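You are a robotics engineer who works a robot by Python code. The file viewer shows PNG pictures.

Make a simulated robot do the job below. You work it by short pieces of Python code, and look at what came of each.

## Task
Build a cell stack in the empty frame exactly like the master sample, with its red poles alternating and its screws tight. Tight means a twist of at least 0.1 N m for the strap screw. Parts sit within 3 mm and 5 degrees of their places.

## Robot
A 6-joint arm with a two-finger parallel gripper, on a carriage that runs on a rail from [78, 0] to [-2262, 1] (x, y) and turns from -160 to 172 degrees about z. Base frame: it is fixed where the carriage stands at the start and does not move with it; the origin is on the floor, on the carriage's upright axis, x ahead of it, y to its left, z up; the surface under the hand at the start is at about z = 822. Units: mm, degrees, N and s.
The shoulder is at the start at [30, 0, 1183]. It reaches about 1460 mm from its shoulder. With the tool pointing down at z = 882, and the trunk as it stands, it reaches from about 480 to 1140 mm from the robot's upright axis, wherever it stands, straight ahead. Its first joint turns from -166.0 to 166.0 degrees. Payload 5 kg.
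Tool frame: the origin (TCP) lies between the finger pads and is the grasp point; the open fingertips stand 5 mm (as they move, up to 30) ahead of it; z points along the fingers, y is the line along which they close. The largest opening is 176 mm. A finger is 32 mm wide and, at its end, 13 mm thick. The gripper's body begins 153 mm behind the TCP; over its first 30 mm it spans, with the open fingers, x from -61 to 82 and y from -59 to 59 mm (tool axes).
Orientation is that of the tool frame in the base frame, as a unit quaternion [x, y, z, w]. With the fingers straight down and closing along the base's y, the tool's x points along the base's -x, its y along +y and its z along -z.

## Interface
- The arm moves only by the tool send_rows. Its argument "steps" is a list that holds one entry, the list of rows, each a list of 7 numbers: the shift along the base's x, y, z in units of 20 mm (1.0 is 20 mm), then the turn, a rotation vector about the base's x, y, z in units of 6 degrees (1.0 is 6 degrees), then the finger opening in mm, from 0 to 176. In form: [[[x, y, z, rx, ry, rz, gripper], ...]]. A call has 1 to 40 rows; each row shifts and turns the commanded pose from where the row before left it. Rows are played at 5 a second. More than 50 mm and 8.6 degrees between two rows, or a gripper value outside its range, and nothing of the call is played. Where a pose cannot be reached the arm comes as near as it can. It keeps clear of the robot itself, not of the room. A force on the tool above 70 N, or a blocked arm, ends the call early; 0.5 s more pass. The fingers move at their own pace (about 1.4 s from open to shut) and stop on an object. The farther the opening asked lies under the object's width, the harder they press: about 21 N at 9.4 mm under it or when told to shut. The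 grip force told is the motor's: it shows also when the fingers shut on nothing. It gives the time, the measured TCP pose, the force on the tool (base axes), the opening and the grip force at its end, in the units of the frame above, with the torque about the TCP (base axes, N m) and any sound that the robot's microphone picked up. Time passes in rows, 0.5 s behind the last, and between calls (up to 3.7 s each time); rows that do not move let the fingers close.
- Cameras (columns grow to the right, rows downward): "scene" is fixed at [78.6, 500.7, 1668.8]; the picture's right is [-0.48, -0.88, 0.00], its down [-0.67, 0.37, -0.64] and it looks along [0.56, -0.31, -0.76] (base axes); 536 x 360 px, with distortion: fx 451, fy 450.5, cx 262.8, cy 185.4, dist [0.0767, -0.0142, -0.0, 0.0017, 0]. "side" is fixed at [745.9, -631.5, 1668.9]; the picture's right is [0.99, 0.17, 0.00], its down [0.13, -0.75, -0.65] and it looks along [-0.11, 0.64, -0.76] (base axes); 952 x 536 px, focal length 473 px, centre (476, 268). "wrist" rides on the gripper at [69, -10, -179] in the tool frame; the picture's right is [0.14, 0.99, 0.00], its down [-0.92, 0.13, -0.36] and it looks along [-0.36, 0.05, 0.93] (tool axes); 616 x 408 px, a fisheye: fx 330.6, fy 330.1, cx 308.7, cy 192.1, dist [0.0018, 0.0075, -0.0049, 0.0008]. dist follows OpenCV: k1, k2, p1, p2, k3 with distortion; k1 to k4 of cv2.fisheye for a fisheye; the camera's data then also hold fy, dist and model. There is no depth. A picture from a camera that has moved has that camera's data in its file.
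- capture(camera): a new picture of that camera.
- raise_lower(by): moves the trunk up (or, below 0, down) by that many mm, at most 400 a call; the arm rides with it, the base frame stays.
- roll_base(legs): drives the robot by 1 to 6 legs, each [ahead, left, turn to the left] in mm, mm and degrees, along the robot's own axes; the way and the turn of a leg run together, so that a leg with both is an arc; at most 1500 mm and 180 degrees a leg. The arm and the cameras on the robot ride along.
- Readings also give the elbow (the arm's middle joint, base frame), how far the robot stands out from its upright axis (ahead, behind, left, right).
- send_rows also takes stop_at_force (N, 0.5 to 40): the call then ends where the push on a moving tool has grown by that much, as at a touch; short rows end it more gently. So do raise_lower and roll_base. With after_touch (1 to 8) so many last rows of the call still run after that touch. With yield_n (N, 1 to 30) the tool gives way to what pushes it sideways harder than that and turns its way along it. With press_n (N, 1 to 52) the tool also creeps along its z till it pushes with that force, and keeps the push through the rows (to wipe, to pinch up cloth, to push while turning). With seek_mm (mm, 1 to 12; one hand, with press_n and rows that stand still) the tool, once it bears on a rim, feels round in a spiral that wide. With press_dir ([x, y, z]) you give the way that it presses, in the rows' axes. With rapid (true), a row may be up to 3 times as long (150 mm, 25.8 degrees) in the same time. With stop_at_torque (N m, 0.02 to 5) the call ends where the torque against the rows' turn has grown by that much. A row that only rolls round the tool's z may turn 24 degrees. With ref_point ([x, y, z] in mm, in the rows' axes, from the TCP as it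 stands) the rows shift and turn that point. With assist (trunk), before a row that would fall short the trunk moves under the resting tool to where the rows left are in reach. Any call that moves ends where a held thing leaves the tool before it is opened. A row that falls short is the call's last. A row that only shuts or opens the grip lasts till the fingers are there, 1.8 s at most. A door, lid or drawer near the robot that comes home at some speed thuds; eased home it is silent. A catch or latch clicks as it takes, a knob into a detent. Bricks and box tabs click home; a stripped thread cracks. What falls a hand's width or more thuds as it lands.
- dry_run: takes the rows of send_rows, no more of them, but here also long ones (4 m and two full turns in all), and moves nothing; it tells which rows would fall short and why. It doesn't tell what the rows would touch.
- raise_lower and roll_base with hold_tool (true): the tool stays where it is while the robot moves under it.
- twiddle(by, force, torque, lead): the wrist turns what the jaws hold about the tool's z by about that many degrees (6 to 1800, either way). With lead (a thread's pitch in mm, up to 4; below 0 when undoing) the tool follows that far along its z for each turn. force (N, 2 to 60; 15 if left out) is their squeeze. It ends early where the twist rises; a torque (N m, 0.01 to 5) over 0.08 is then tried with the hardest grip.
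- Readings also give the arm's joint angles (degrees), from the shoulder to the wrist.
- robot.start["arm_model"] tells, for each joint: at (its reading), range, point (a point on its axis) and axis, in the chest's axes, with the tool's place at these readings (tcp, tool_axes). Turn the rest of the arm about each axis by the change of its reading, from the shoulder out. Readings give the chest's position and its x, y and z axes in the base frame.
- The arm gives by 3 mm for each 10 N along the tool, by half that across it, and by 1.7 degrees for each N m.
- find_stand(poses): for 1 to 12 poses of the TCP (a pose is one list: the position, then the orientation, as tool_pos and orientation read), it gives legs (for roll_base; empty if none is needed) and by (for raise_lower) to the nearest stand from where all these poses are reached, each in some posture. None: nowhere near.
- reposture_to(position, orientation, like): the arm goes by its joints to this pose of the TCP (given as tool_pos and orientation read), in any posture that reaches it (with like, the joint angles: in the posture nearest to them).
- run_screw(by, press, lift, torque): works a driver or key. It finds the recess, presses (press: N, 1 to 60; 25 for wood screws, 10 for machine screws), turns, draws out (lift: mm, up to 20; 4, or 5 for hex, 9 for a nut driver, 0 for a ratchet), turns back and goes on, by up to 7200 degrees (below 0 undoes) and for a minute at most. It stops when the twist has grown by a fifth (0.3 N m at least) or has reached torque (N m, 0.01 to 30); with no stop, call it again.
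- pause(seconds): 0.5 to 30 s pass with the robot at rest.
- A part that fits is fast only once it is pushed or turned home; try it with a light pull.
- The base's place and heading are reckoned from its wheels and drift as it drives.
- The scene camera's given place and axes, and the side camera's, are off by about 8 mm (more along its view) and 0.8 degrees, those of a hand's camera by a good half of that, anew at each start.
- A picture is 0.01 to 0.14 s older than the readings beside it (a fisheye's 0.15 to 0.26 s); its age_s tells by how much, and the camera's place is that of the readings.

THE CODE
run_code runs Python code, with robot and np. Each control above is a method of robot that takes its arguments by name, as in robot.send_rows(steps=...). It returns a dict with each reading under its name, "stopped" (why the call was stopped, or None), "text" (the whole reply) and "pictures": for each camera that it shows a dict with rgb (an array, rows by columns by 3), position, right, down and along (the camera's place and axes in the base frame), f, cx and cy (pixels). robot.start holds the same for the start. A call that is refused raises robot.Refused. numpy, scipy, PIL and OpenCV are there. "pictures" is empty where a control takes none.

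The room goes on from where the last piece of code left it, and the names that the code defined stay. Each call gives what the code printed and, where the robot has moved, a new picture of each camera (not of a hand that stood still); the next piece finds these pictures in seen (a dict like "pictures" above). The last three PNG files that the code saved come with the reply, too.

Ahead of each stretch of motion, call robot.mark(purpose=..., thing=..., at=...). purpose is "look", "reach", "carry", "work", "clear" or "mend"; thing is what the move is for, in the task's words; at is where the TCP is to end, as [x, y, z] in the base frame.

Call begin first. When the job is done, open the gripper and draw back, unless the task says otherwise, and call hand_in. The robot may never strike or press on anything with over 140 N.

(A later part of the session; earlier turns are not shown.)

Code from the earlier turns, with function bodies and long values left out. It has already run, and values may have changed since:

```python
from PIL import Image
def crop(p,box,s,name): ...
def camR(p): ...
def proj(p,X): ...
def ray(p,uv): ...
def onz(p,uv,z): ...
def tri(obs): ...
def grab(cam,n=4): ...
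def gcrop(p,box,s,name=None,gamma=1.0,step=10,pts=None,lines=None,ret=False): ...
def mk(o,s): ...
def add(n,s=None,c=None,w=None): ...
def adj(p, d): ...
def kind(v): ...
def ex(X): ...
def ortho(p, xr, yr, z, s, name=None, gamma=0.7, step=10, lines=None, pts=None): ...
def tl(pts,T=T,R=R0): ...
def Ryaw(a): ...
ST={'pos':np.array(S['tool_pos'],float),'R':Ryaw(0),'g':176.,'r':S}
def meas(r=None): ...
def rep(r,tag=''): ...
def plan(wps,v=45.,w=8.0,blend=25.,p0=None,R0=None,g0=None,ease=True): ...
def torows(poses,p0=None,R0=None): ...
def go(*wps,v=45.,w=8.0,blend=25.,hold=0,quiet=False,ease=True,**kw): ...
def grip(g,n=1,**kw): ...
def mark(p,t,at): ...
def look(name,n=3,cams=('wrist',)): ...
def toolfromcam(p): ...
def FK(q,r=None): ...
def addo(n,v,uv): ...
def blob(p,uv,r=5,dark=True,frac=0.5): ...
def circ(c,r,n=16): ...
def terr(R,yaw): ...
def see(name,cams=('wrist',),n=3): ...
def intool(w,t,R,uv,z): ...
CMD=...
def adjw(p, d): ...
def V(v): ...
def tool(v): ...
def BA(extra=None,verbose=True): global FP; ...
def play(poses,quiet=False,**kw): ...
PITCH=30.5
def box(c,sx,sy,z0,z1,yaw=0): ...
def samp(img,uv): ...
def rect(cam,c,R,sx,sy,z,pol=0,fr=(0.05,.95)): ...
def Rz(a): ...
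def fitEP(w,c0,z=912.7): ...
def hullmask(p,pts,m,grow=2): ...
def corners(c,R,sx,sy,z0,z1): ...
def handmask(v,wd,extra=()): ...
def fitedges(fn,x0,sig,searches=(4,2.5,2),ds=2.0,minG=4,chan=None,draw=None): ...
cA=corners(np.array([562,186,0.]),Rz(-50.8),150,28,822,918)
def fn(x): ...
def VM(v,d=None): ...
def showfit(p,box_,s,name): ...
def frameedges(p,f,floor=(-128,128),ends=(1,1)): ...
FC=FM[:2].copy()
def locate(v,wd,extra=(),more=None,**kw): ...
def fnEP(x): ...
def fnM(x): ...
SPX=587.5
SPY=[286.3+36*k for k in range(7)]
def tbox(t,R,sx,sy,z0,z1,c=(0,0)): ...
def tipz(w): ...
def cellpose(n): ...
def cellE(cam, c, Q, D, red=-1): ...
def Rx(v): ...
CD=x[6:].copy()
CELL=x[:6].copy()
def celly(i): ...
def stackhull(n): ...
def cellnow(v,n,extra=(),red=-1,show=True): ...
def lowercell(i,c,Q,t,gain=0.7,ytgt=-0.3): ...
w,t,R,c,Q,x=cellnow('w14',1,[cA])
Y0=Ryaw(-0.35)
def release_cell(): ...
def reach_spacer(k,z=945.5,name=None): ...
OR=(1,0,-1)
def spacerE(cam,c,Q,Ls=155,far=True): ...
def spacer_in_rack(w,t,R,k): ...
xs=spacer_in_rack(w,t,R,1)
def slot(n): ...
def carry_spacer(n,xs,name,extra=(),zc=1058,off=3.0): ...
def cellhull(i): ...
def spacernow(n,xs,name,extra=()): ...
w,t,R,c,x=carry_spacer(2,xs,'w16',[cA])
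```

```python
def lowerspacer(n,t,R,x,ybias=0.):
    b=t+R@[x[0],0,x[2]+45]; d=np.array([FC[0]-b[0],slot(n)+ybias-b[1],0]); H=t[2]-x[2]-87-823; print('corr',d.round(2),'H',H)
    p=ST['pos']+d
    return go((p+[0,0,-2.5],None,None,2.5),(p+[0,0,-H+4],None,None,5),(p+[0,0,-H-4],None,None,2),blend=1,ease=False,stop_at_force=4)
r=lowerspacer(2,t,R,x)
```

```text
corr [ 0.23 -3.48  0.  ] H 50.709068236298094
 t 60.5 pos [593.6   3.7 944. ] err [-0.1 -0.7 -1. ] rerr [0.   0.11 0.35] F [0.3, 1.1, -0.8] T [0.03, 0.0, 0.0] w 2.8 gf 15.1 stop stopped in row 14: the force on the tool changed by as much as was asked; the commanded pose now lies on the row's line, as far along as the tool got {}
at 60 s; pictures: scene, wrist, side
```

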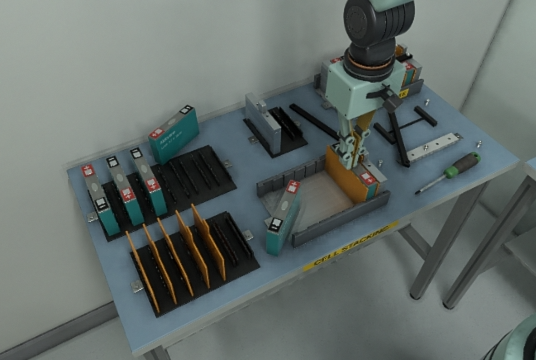

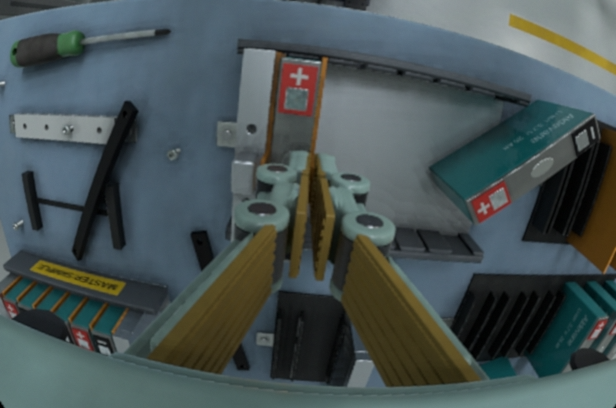

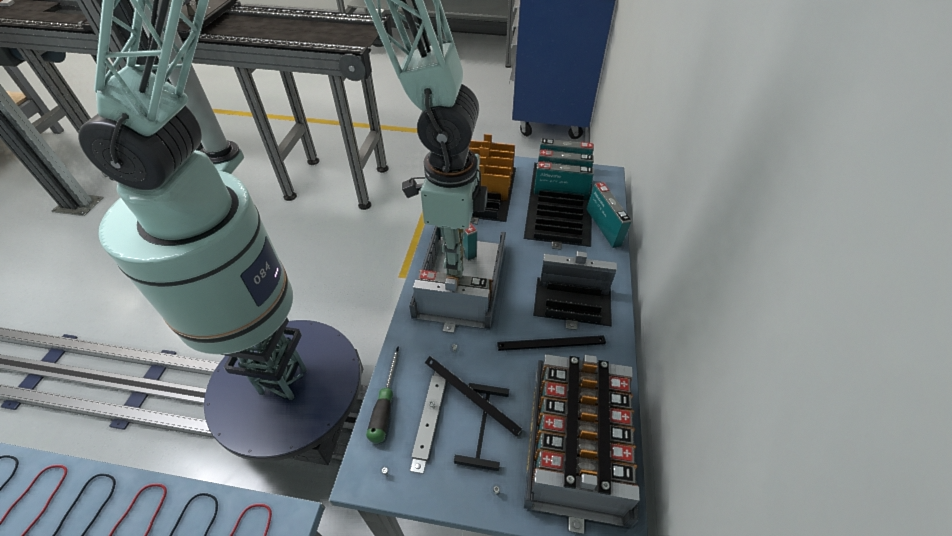

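```python
def release_spacer():
    mark('clear','spacer',ST['pos']+[0,0,30]); grip(10,1)
def reach_cell(n,red,name,op=164,via=None,zt=None,dR=np.eye(3)):
    c,a,z=cellpose(n); yaw=((a+90 if red<0 else a-90)+180)%360-180
    Rg=dR@Ryaw(yaw-0.3); g=np.r_[c,(zt or z)-4.5]+Ryaw(yaw)@[5.3,0,0]; print('yaw',yaw,'grasp',g)
    mark('reach','cell',g); p=ST['pos']
    d=g-p; d[2]=0; u=d/np.linalg.norm(d)
    go((p+[0,0,26],None,10,22),(np.r_[(p+u*20)[:2],985],None,60),(np.r_[(g-u*15)[:2],980],Ryaw(yaw*0.97),op),([g[0],g[1],950],Rg,op),(g,None,op,16),v=45,blend=25,hold=3)
    return cell_in_hand(name,red)
def cell_in_hand(name,red,x0=None):
    w,t,R=see(name); CMD[name]=ST['pos'].copy()
    x,info=fitedges(lambda x:cellE(w,t+R@x[:3],R@Rx(x[3:6]),CD,red),[-5.3,0,-5,0,0,0] if x0 is None else x0,[3,3,2,1,1,1.5],searches=(5,3,2))
    print('cell in tool',x.round(2),'n',sum(i[0] for i in info),'res',[i[1] for i in info]); showfit(w,(140,100,480,270),4.5,'a.png')
    return w,t,R,x
release_spacer()
w,t,R,x=reach_cell('A',+1,'w17')
```

```text
t 61.2 pos [593.6   3.7 944. ] err [-0.1 -0.7 -1. ] rerr [0.   0.11 0.35] F [-0.3, 1.1, -1.0] T [0.01, 0.01, 0.0] w 10.0 gf 0.0 stop None {}
yaw -141.02272399870742 grasp [566.46384489 189.87886994 908.87234186]
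 t 66.7 pos [565.9 188.5 909. ] err [-0.6 -1.4  0.1] rerr [ 0.25 -0.03  0.33] F [-0.6, -0.5, 0.6] T [0.01, -0.01, 0.02] w 164.0 gf 0.1 stop None {}
w17 tool [565.61 188.65 909.78] cmd [566.46 189.88 908.87] d [-0.85 -1.23  0.91] rerr [ 0.22 -0.03  0.36]
cell in tool [-4.33 -0.42 -3.61 -0.14 -0.03 -0.71] n 334 res [-0.12, 0.28, -0.05, -0.28, 1.07, -0.18, 0.35, -0.03, -0.12, -0.19, -0.04, -0.24, -0.09, -0.08, -0.09, 0.2]
at 67 s; pictures: scene, wrist, side, a.png
```

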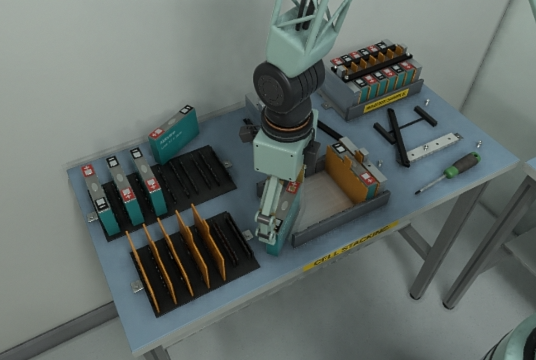

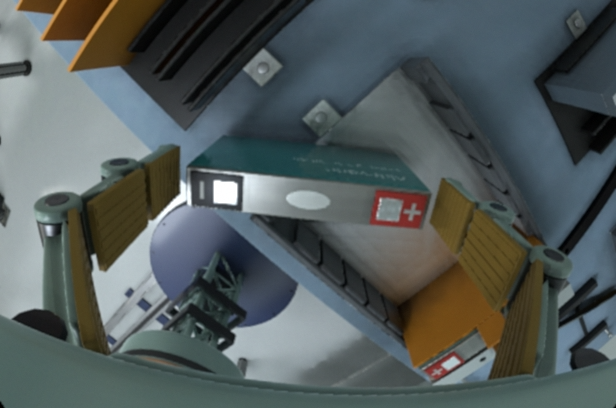

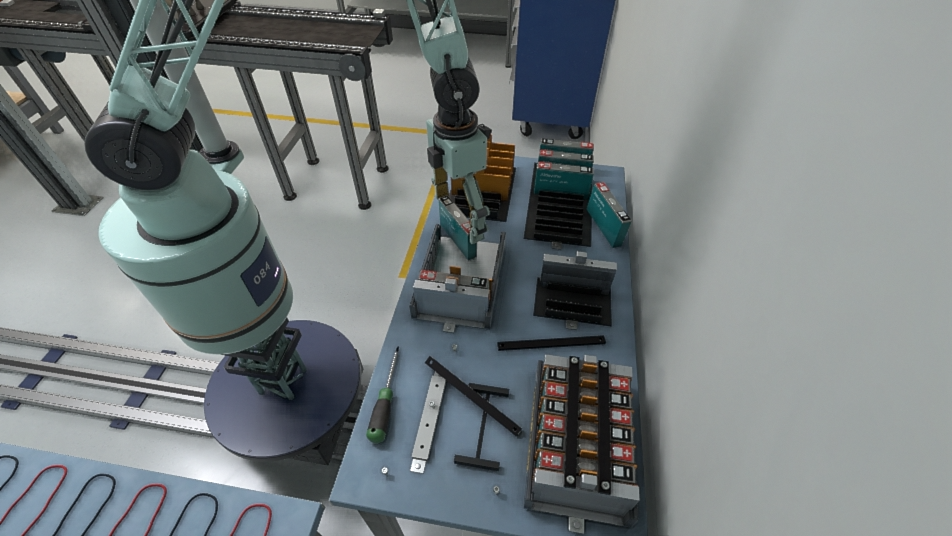

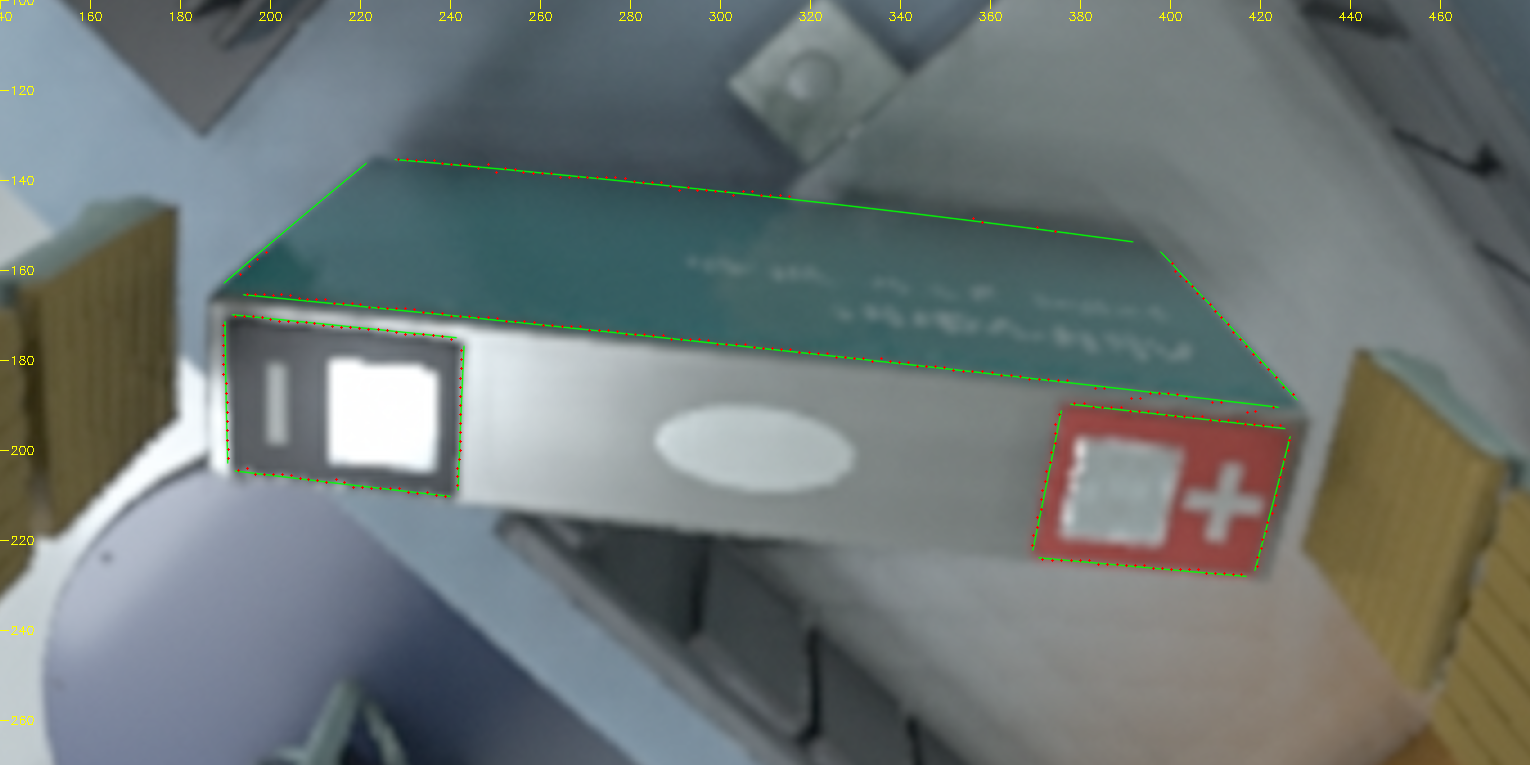

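```python
def close_on_cell(t,R,x):
    d=R@[x[0]+5.4,x[1],0]; d[2]=0; dy=-(x[5]-0.2)
    if np.linalg.norm(d)>0.6 or abs(dy)>0.4:
        p=ST['pos']+d; Rn=Rz(dy)@ST['R']; play([(p,Rn,ST['g']),(p,Rn,130),(p,Rn,130)])
        return np.array([-5.4,0,x[2],0.3,0,0.2])
    grip(130,2); return np.array([x[0],0,x[2],0.3,0,x[5]])
RC=Rx([0,-0.3,0])@Ryaw(-90.2)
def carry_cell(i,red,name,extra=(),zc=1012,up=30,via=()):
    ty=celly(i)-CELL[0]; mark('carry','cell',[FC[0],ty,908]); p=ST['pos']; xx=FC[0]-0.6
    d=np.array([xx,ty+25,0])-p; d[2]=0; u=d/np.linalg.norm(d)
    go((p+[0,0,up],None,None,12),(np.r_[(p+u*10)[:2],zc],),*via,([xx,ty+25,zc],RC),([xx,ty+6,985],None,None,25),([xx,ty+3.5,958],None,None,12),v=38,blend=25,hold=3)
    see(name); CMD[name]=ST['pos'].copy()
    return cellnow(name,i,extra,red)
CELL=close_on_cell(t,R,x)
w,t,R,c,Q,x=carry_cell(2,+1,'w18',zc=985)
```

```text
t 67.8 pos [566.4 191.7 908.6] err [-0.6  0.8 -0.3] rerr [ 0.04 -0.11  0.29] F [-0.2, 0.0, 0.2] T [-0.09, -0.09, 0.03] w 147.9 gf 20.8 stop None {}
 t 71.5 pos [592.1  28.3 958.9] err [-0.7 -0.2  0.9] rerr [ 0.24  0.06 -0.04] F [-0.2, 0.2, -6.9] T [0.01, -0.02, 0.0] w 147.9 gf 20.8 stop None {}
w18 tool [593.08  26.85 959.03] cmd [592.8   28.49 958.  ] d [ 0.28 -1.63  1.03] rerr [ 0.32  0.24 -0.06]
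w18 dv [-0.37  0.62 -0.74 -0.01 -0.    0.02] n 150 tool [592.73  27.46 958.29] tool-cmd [-0.08 -1.03  0.29] rerr [ 0.31  0.24 -0.04]
cell in tool [-5.72  0.02 -4.5  -0.02  0.12  0.24] n 392
top [ -0.68 -43.62 962.76] bottom [ -0.55 -42.96 874.76] rot [ 0.43 -0.08 -0.48]
at 72 s; pictures: scene, wrist, side, a.png
```

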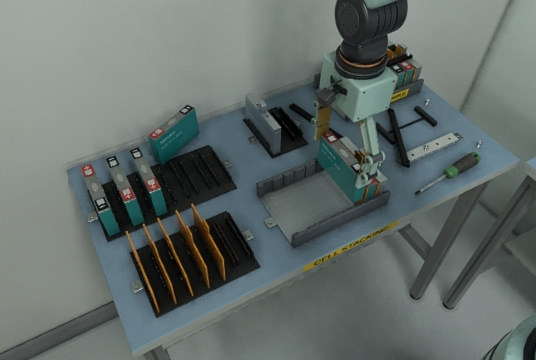

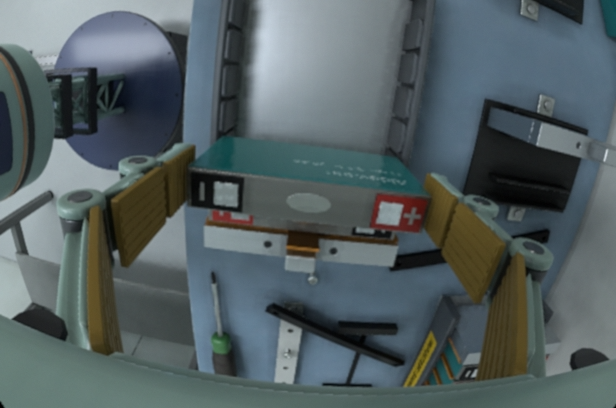

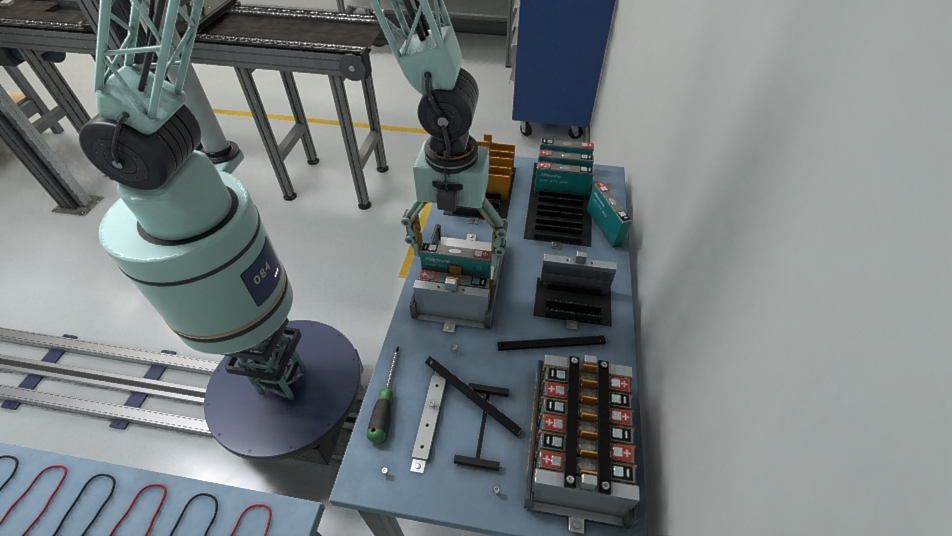

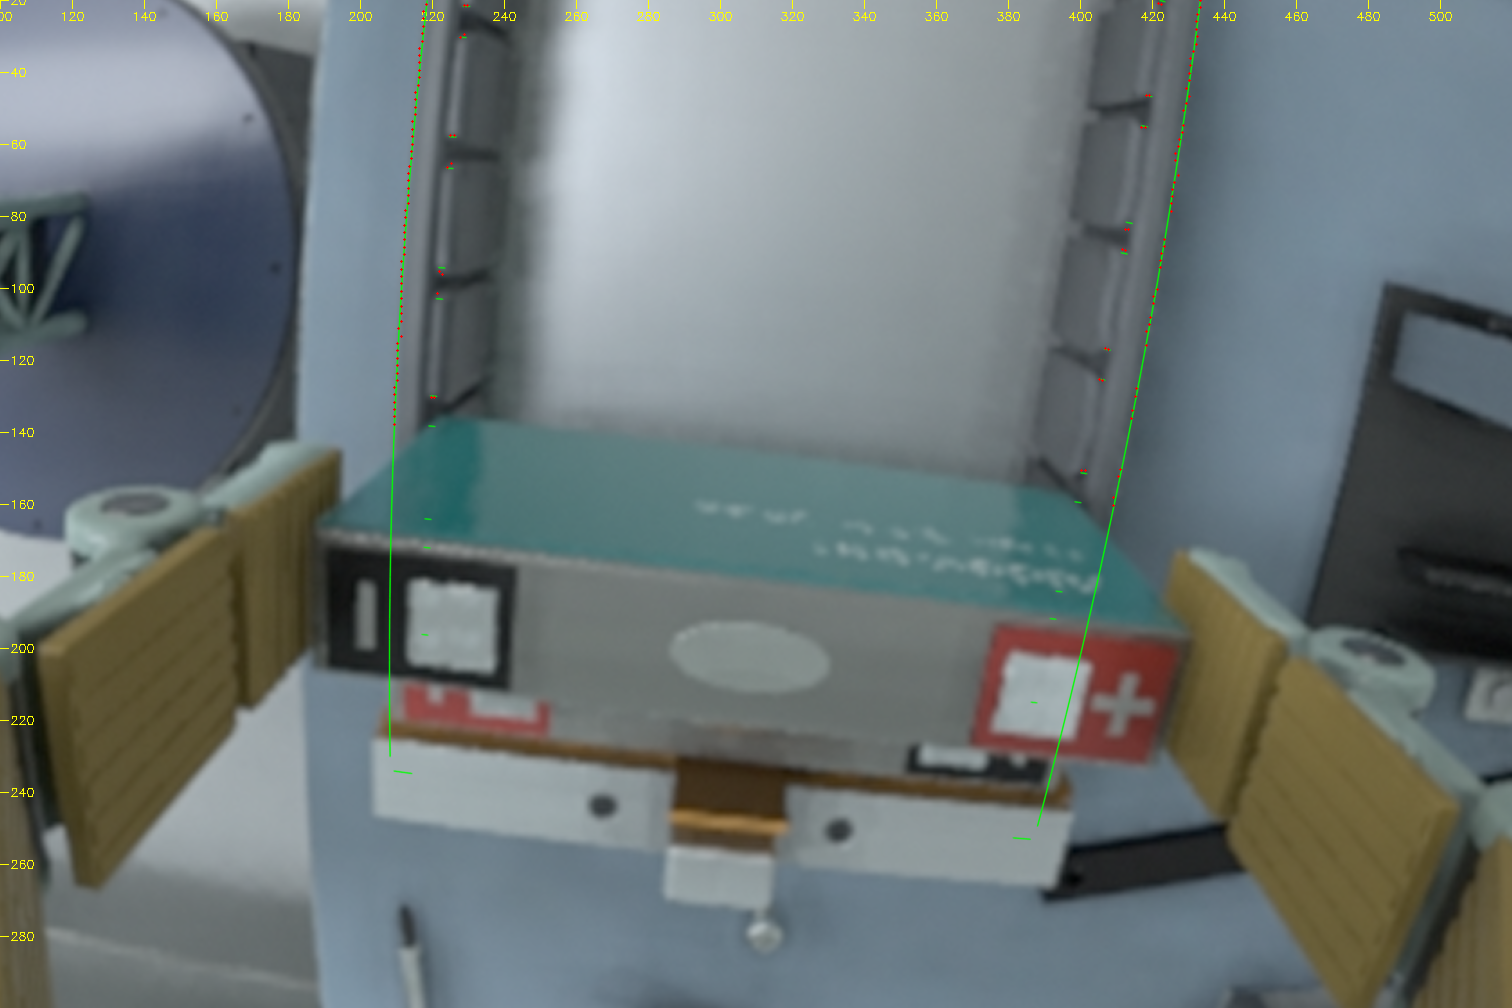

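```python
CELL=x.copy()
r=lowercell(2,c,Q,t,gain=0.8,ytgt=-0.2)
see('w19')
w,t,R,c,Q,x=cellnow('w19',2,red=1)
```

```text
corr [ 0.62 -2.44  0.  ] [-0.344  0.064  0.384]
 t 75.2 pos [591.9  24.4 908.1] err [-1.5 -1.7 -1. ] rerr [0.18 0.08 0.14] F [-0.4, -0.8, -6.8] T [0.03, 0.01, -0.01] w 147.9 gf 20.9 stop stopped in row 16: the force on the tool changed by as much as was asked; the commanded pose now lies on the row's line, as far along as the tool got {}
w19 tool [591.66  24.03 908.14] cmd [593.42  26.05 909.09] d [-1.76 -2.02 -0.95] rerr [0.08 0.13 0.07]
w19 dv [ 1.35  0.87  0.68  0.05 -0.05  0.07] n 170 tool [593.25  25.07 908.77] tool-cmd [-0.17 -0.98 -0.32] rerr [0.13 0.08 0.14]
cell in tool [-5.85  0.03 -4.52 -0.12  0.25  0.23] n 339
top [ -0.11 -46.11 913.31] bottom [  0.32 -46.05 825.31] rot [ 0.03 -0.28  0.1 ]
at 75 s; pictures: scene, wrist, side, a.png
```

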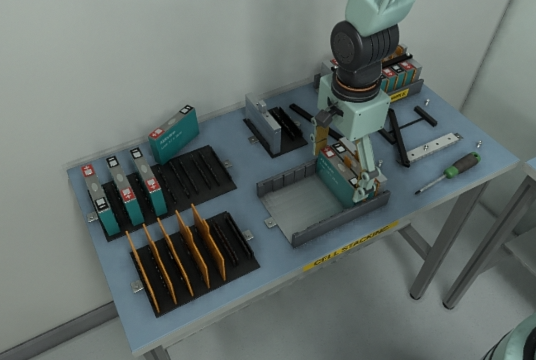

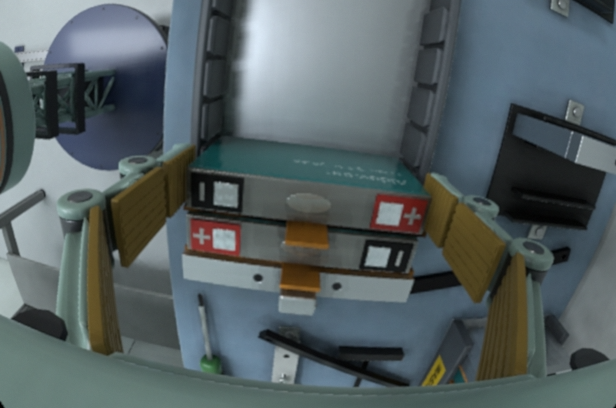

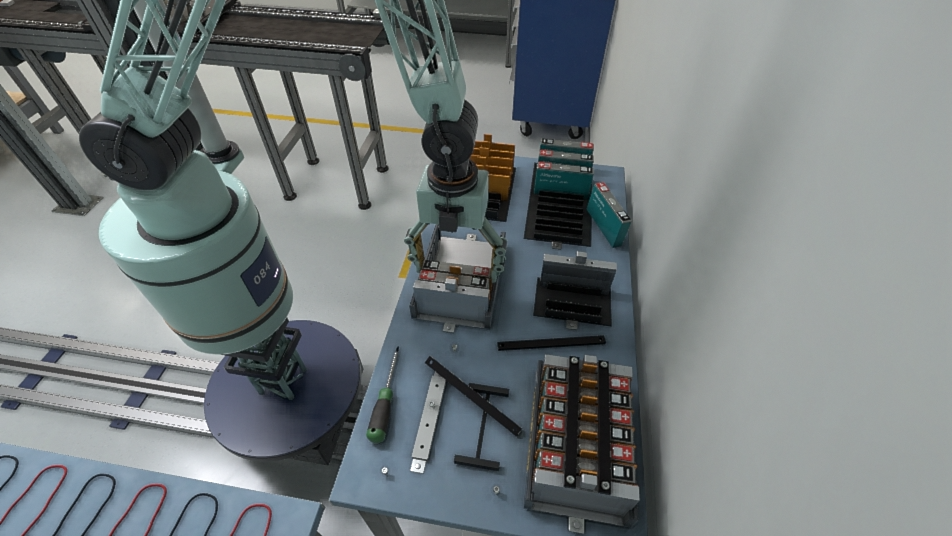

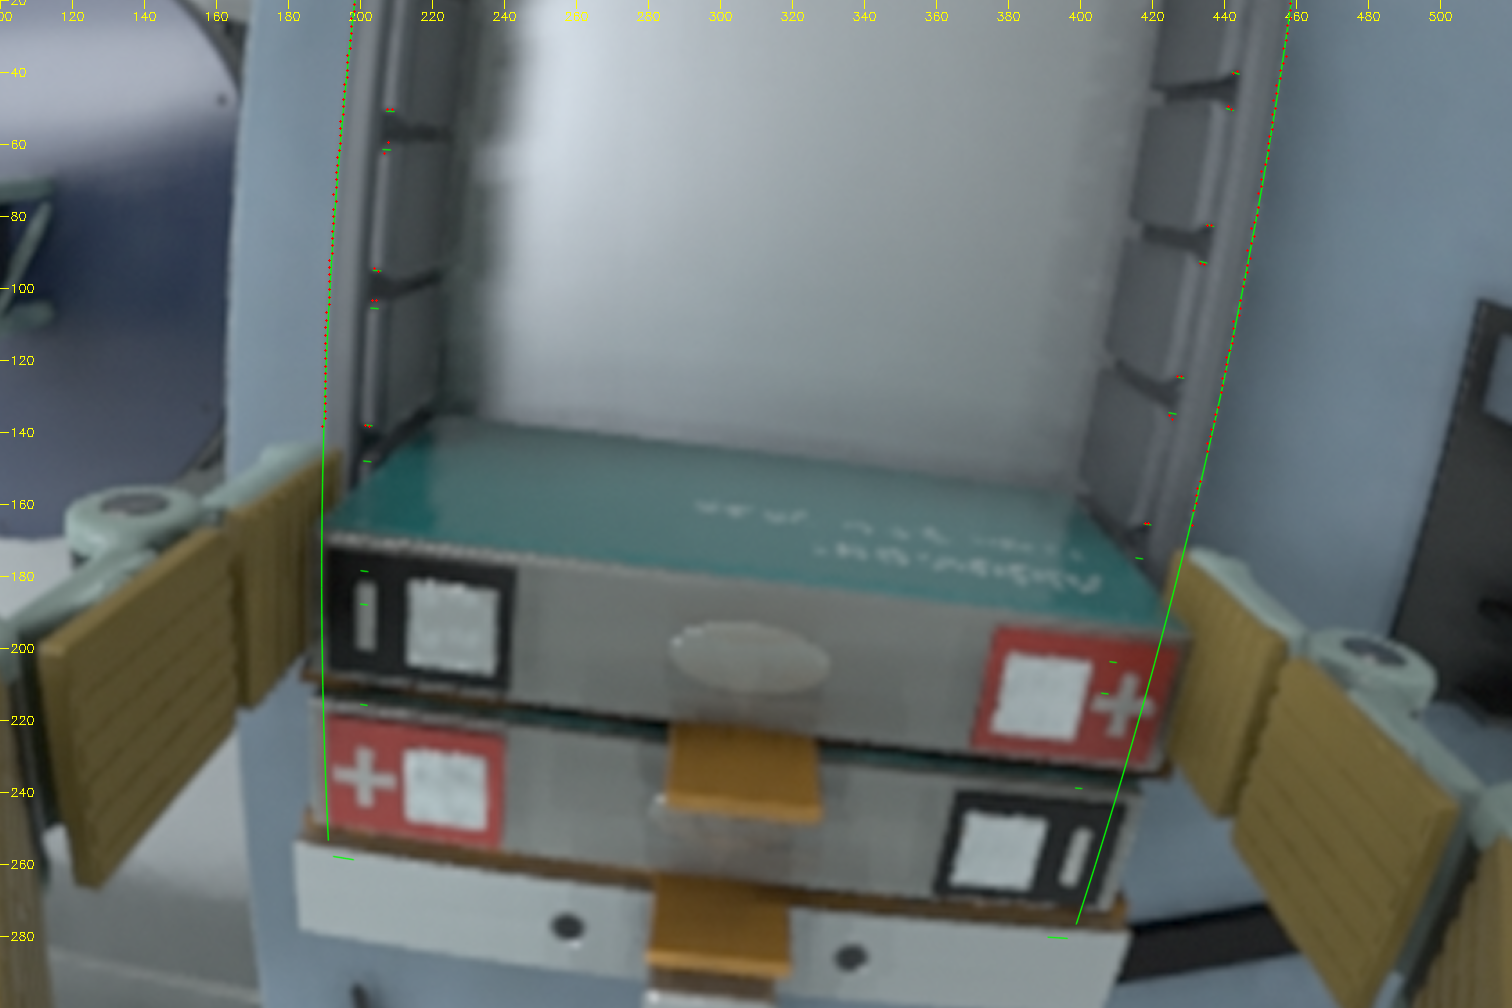

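```python
release_cell()
w,t,R=reach_spacer(2,name='w20')
xs=spacer_in_rack(w,t,R,2)
assert abs(xs[0])<3 and abs(xs[1]+2.4)<2.5 and 32.5<xs[2]<38
w,t,R,c,x=carry_spacer(3,xs,'w21',zc=1030)
```

```text
t 76.7 pos [591.8  24.5 908.3] err [-1.6 -1.6  0.2] rerr [0.18 0.08 0.14] F [0.8, 0.3, -0.8] T [-0.02, 0.03, 0.03] w 162.5 gf 0.0 stop None {}
 t 80.6 pos [586.9 356.9 945.6] err [-0.9 -2.4  0.1] rerr [-0.23 -0.11  0.46] F [-0.5, 0.4, -0.3] T [-0.01, -0.02, 0.01] w 16.4 gf 0.0 stop None {}
w20 tool [587.88 357.37 945.57] cmd [587.8 359.3 945.5] d [ 0.08 -1.93  0.07] rerr [-0.35 -0.02  0.33]
spacer in tool [-1.   -0.72 35.57  0.09] [(3, 0.03), (78, -0.21), (78, 0.22), (32, -0.07), (32, 0.1), (2, -0.02)]
 t 81.6 pos [586.9 357.1 945.4] err [-0.9 -2.2 -0.1] rerr [-0.23 -0.11  0.46] F [-0.9, 0.5, -0.6] T [0.05, 0.02, -0.01] w 2.8 gf 15.4 stop None {}
 t 85.1 pos [591.1  37.5 995.9] err [-1.3 -0.8 -0.7] rerr [-0.11  0.    0.35] F [0.5, -0.7, -0.9] T [-0.01, -0.01, -0.01] w 2.8 gf 15.6 stop None {}
w21 tool [591.59  37.57 996.82] cmd [592.41  38.34 996.57] d [-0.82 -0.77  0.25] rerr [-0.22  0.03  0.4 ]
w21 dv [ 0.25 -0.19 -0.25  0.01 -0.01 -0.02] n 150 tool [591.89  37.37 996.59] tool-cmd [-0.52 -0.96  0.01] rerr [-0.21  0.02  0.38]
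spacer in tool [-0.96 -0.49 35.61  0.19] [(3, -0.01), (78, 0.07), (78, -0.09)]
top [ -0.57 -28.58 960.98] bottom [ -0.59 -28.91 873.98] rot [-0.21  0.02 -0.16] slot -30.5
at 85 s; pictures: scene, wrist, side, a.png, b.png
```

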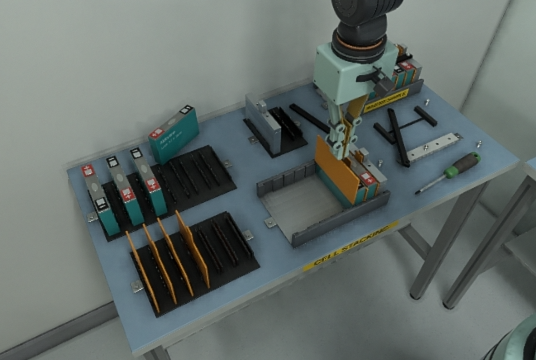

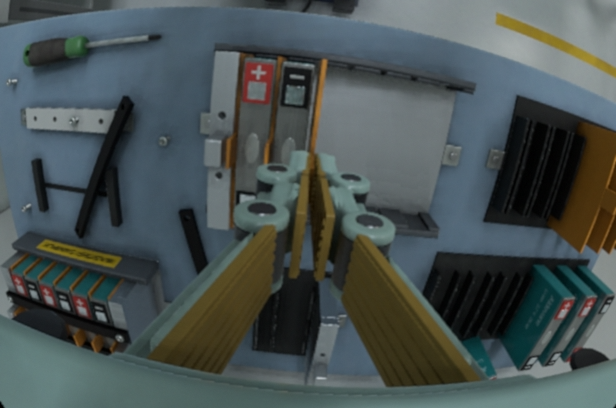

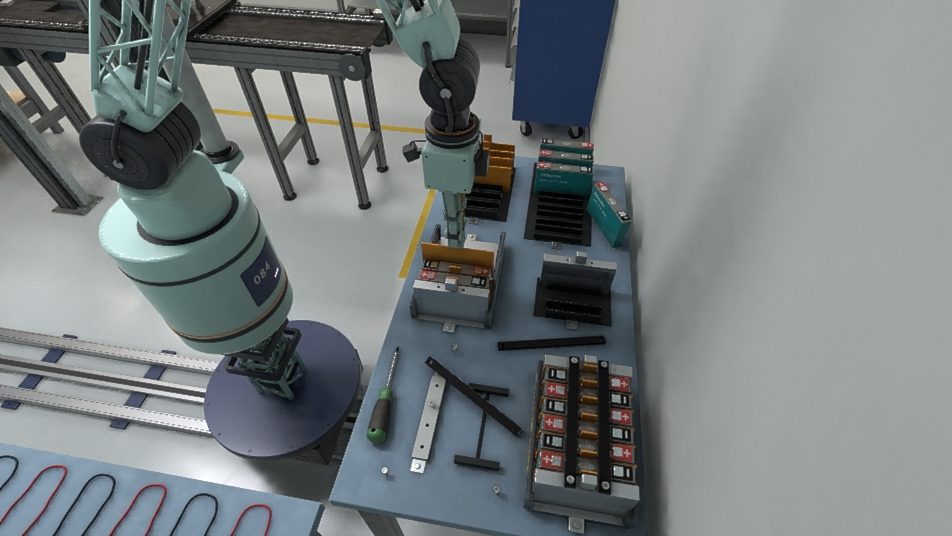

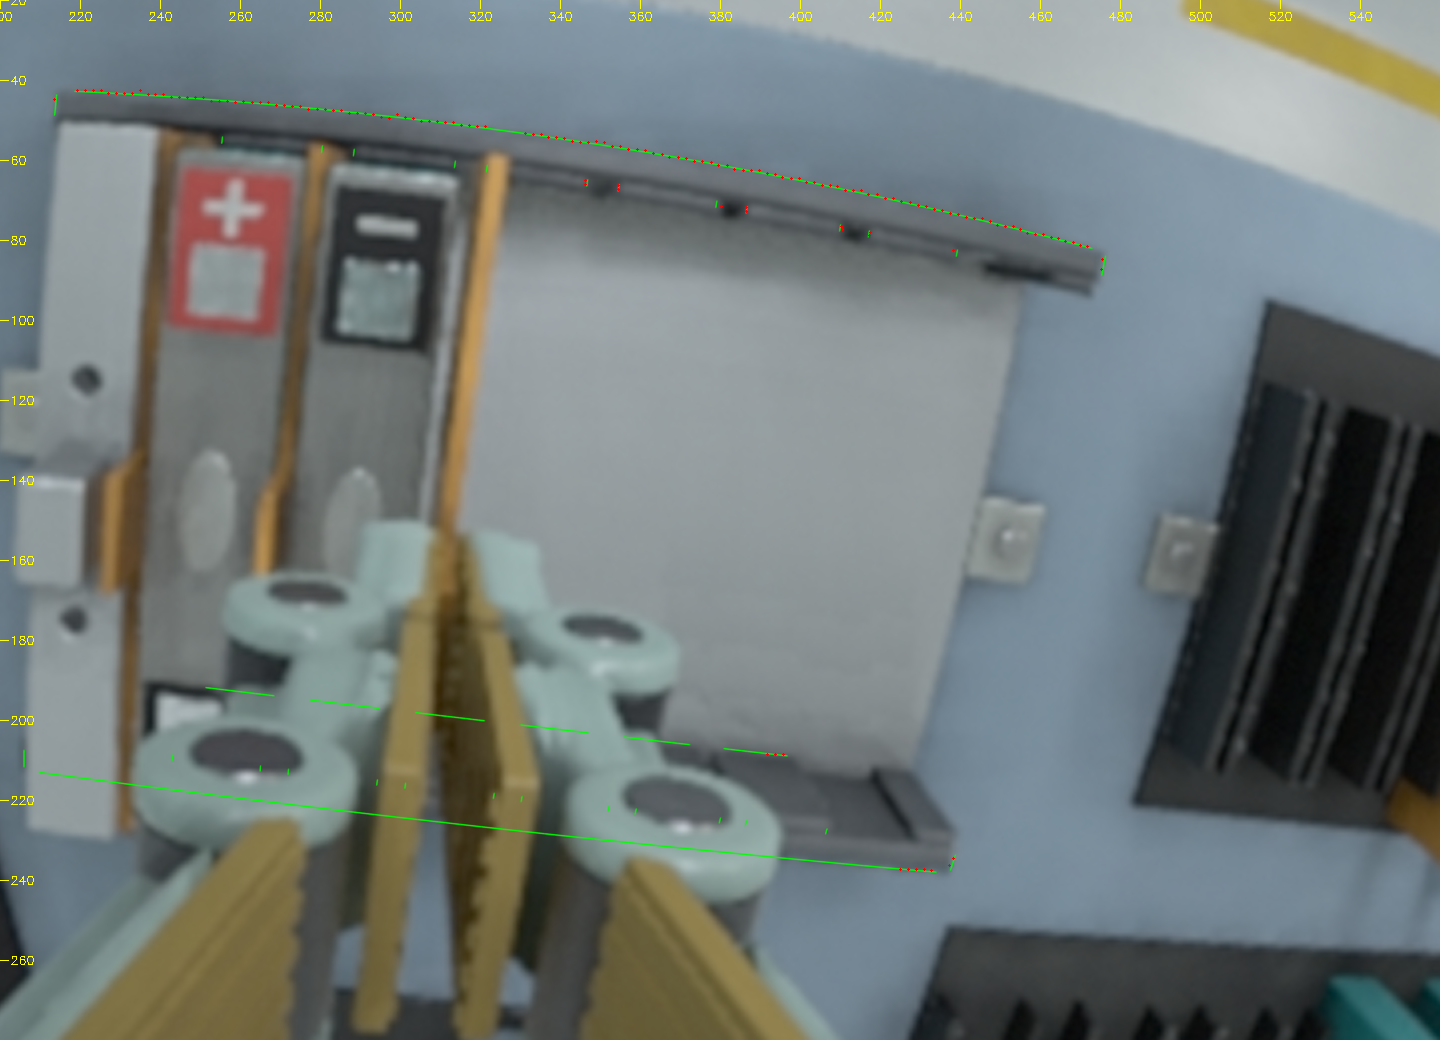

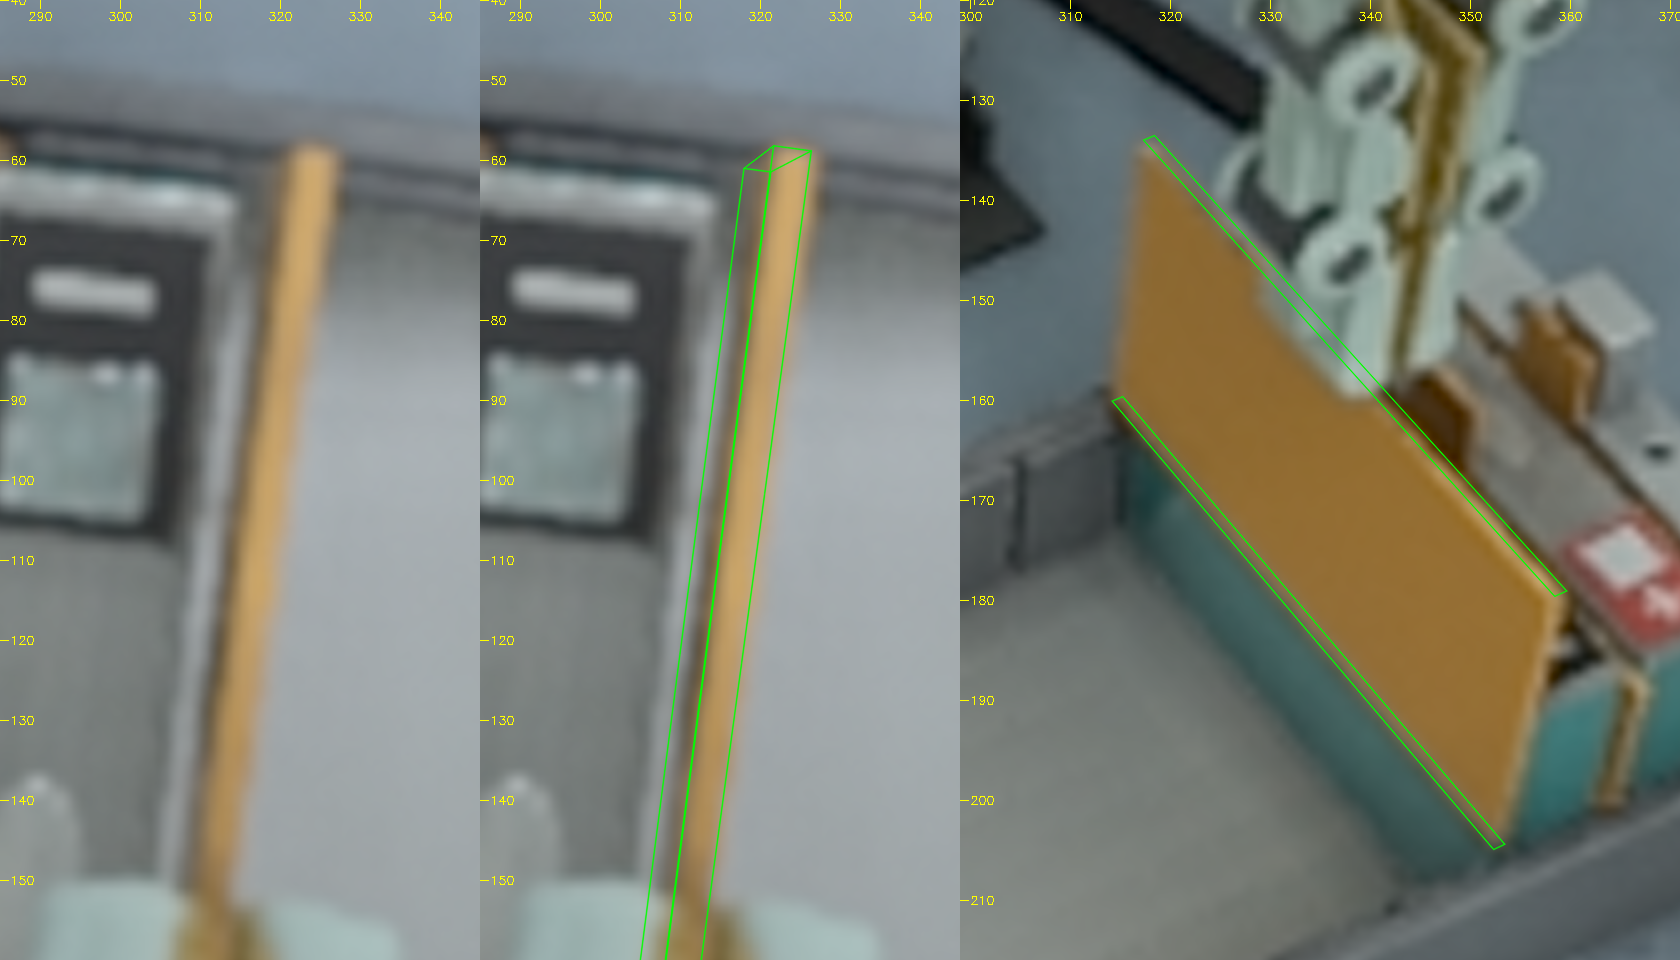

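```python
def seat_spacer(n,t,R,x,ybias=0.):
    zexp=ST['pos'][2]-(t[2]-x[2]-87-823)
    r=lowerspacer(n,t,R,x,ybias); print('seat dz',ST['pos'][2]-zexp)
    assert abs(ST['pos'][2]-zexp)<2.5 and abs(r['force'][1])<4 and abs(r['force'][0])<4
seat_spacer(3,t,R,x)
release_spacer()
w,t,R,x=reach_cell('D',-1,'w22')
```

```text
corr [ 0.58 -2.24  0.  ] H 50.9745133197755
 t 88.5 pos [593.   36.5 945.4] err [ 0.   0.4 -1. ] rerr [-0.23  0.    0.35] F [-0.3, -0.4, 0.1] T [0.0, -0.05, -0.05] w 2.8 gf 16.0 stop stopped in row 14: the force on the tool changed by as much as was asked; the commanded pose now lies on the row's line, as far along as the tool got {}
seat dz 0.7998038991680687
 t 89.2 pos [593.1  36.5 945.5] err [ 0.1  0.4 -0.9] rerr [-0.23  0.    0.35] F [0.4, -0.5, -1.0] T [0.01, -0.01, 0.02] w 10.1 gf 0.1 stop None {}
yaw -90.0086002688746 grasp [807.02321841 417.08983923 908.10359361]
 t 93.5 pos [806.7 414.7 907.4] err [-0.3 -2.4 -0.7] rerr [0.08 0.08 0.31] F [0.1, -0.1, -1.2] T [-0.04, 0.0, 0.0] w 163.8 gf 0.0 stop None {}
w22 tool [806.17 414.5  908.97] cmd [807.02 417.09 908.1 ] d [-0.85 -2.59  0.86] rerr [0.   0.19 0.27]
cell in tool [-3.04  1.82 -4.01  0.04  0.12  0.02] n 295 res [-0.1, 0.1, -0.09, 0.17, 0.02, 0.09, 0.01, -0.5, 0.22, 0.09, 0.32, 0.02, None, 0.0, None, 0.11]
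at 94 s; pictures: scene, wrist, side, a.png
```

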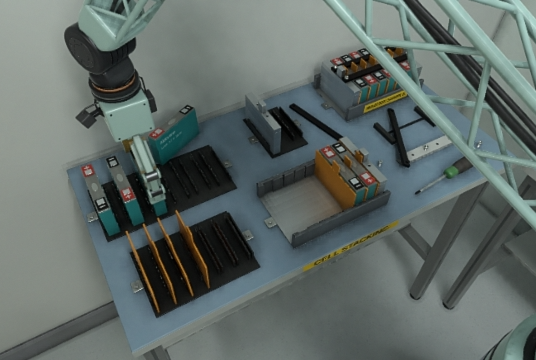

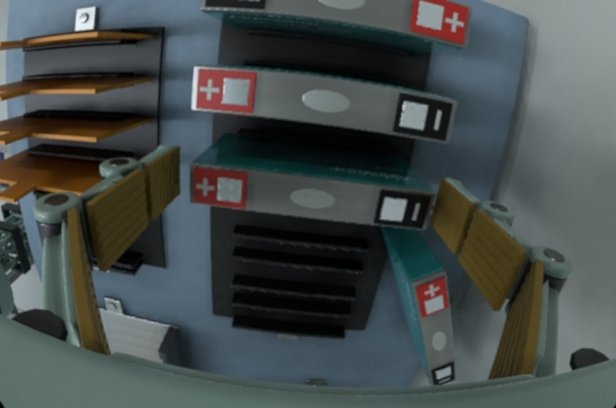

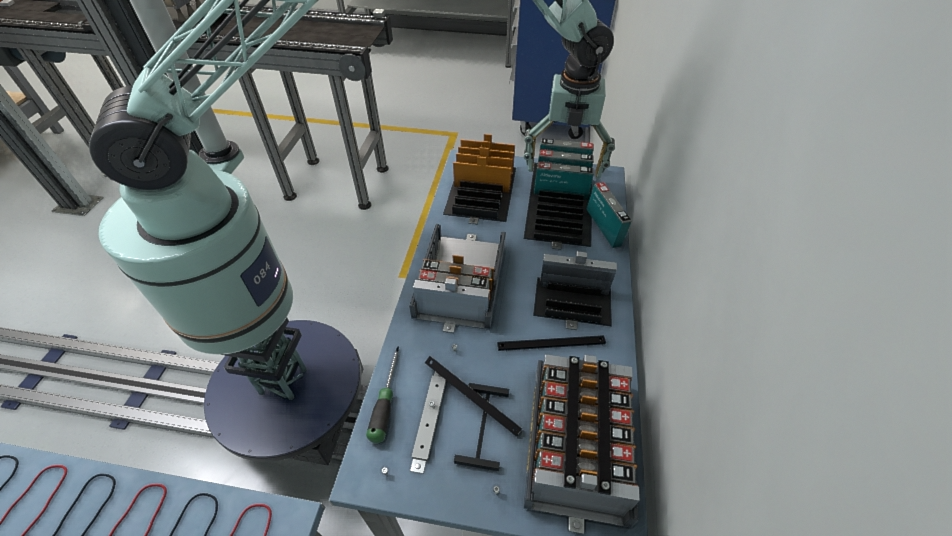

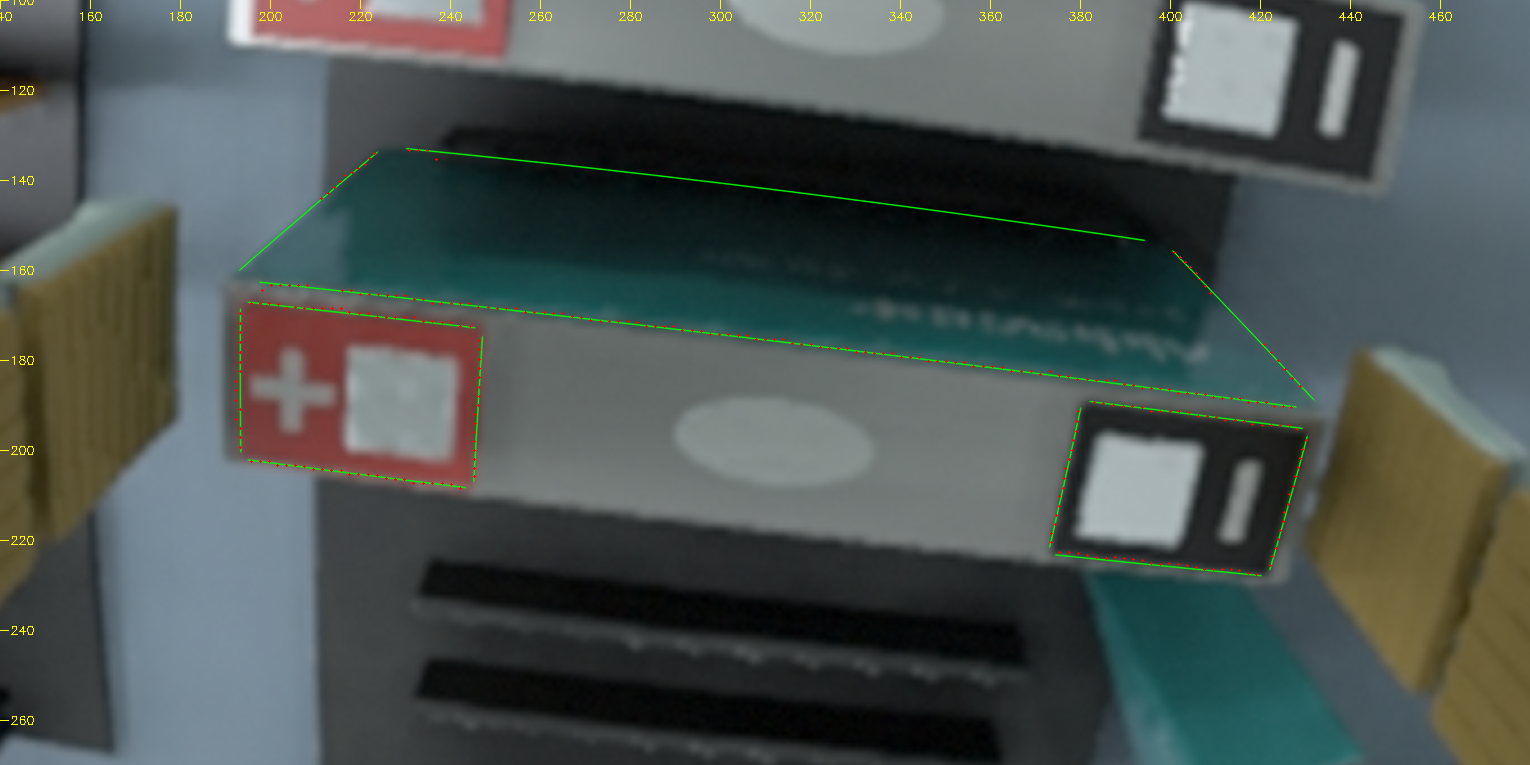

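```python
CELL=close_on_cell(t,R,x)
assert 146<ST['r']['width']<149.5
RC=Rx([-0.2,-0.25,0])@Ryaw(-90.1)
w,t,R,c,Q,x=carry_cell(3,-1,'w23',zc=1005,up=35)
```

```text
t 94.8 pos [808.6 418.7 907.4] err [-0.2 -0.8 -0.7] rerr [0.   0.   0.13] F [-1.7, -0.6, 1.8] T [0.08, -0.42, -0.02] w 147.8 gf 21.0 stop None {}
 t 99.5 pos [592.7  59.5 958.5] err [-0.1  0.5  0.5] rerr [0.2  0.25 0.18] F [-0.3, 0.2, -7.0] T [0.03, 0.04, 0.02] w 147.8 gf 20.7 stop None {}
w23 tool [593.51  59.3  958.28] cmd [592.8   58.99 958.  ] d [0.71 0.31 0.28] rerr [0.22 0.2  0.24]
w23 dv [ 0.31 -0.23  0.47 -0.01 -0.02  0.01] n 133 tool [593.89  59.06 958.76] tool-cmd [1.09 0.07 0.76] rerr [0.22 0.19 0.25]
cell in tool [-5.66  0.05 -4.    0.32  0.2   0.12] n 389
top [  0.55 -11.94 962.76] bottom [  0.16 -11.59 874.76] rot [0.22 0.26 0.02]
at 100 s; pictures: scene, wrist, side, a.png
```

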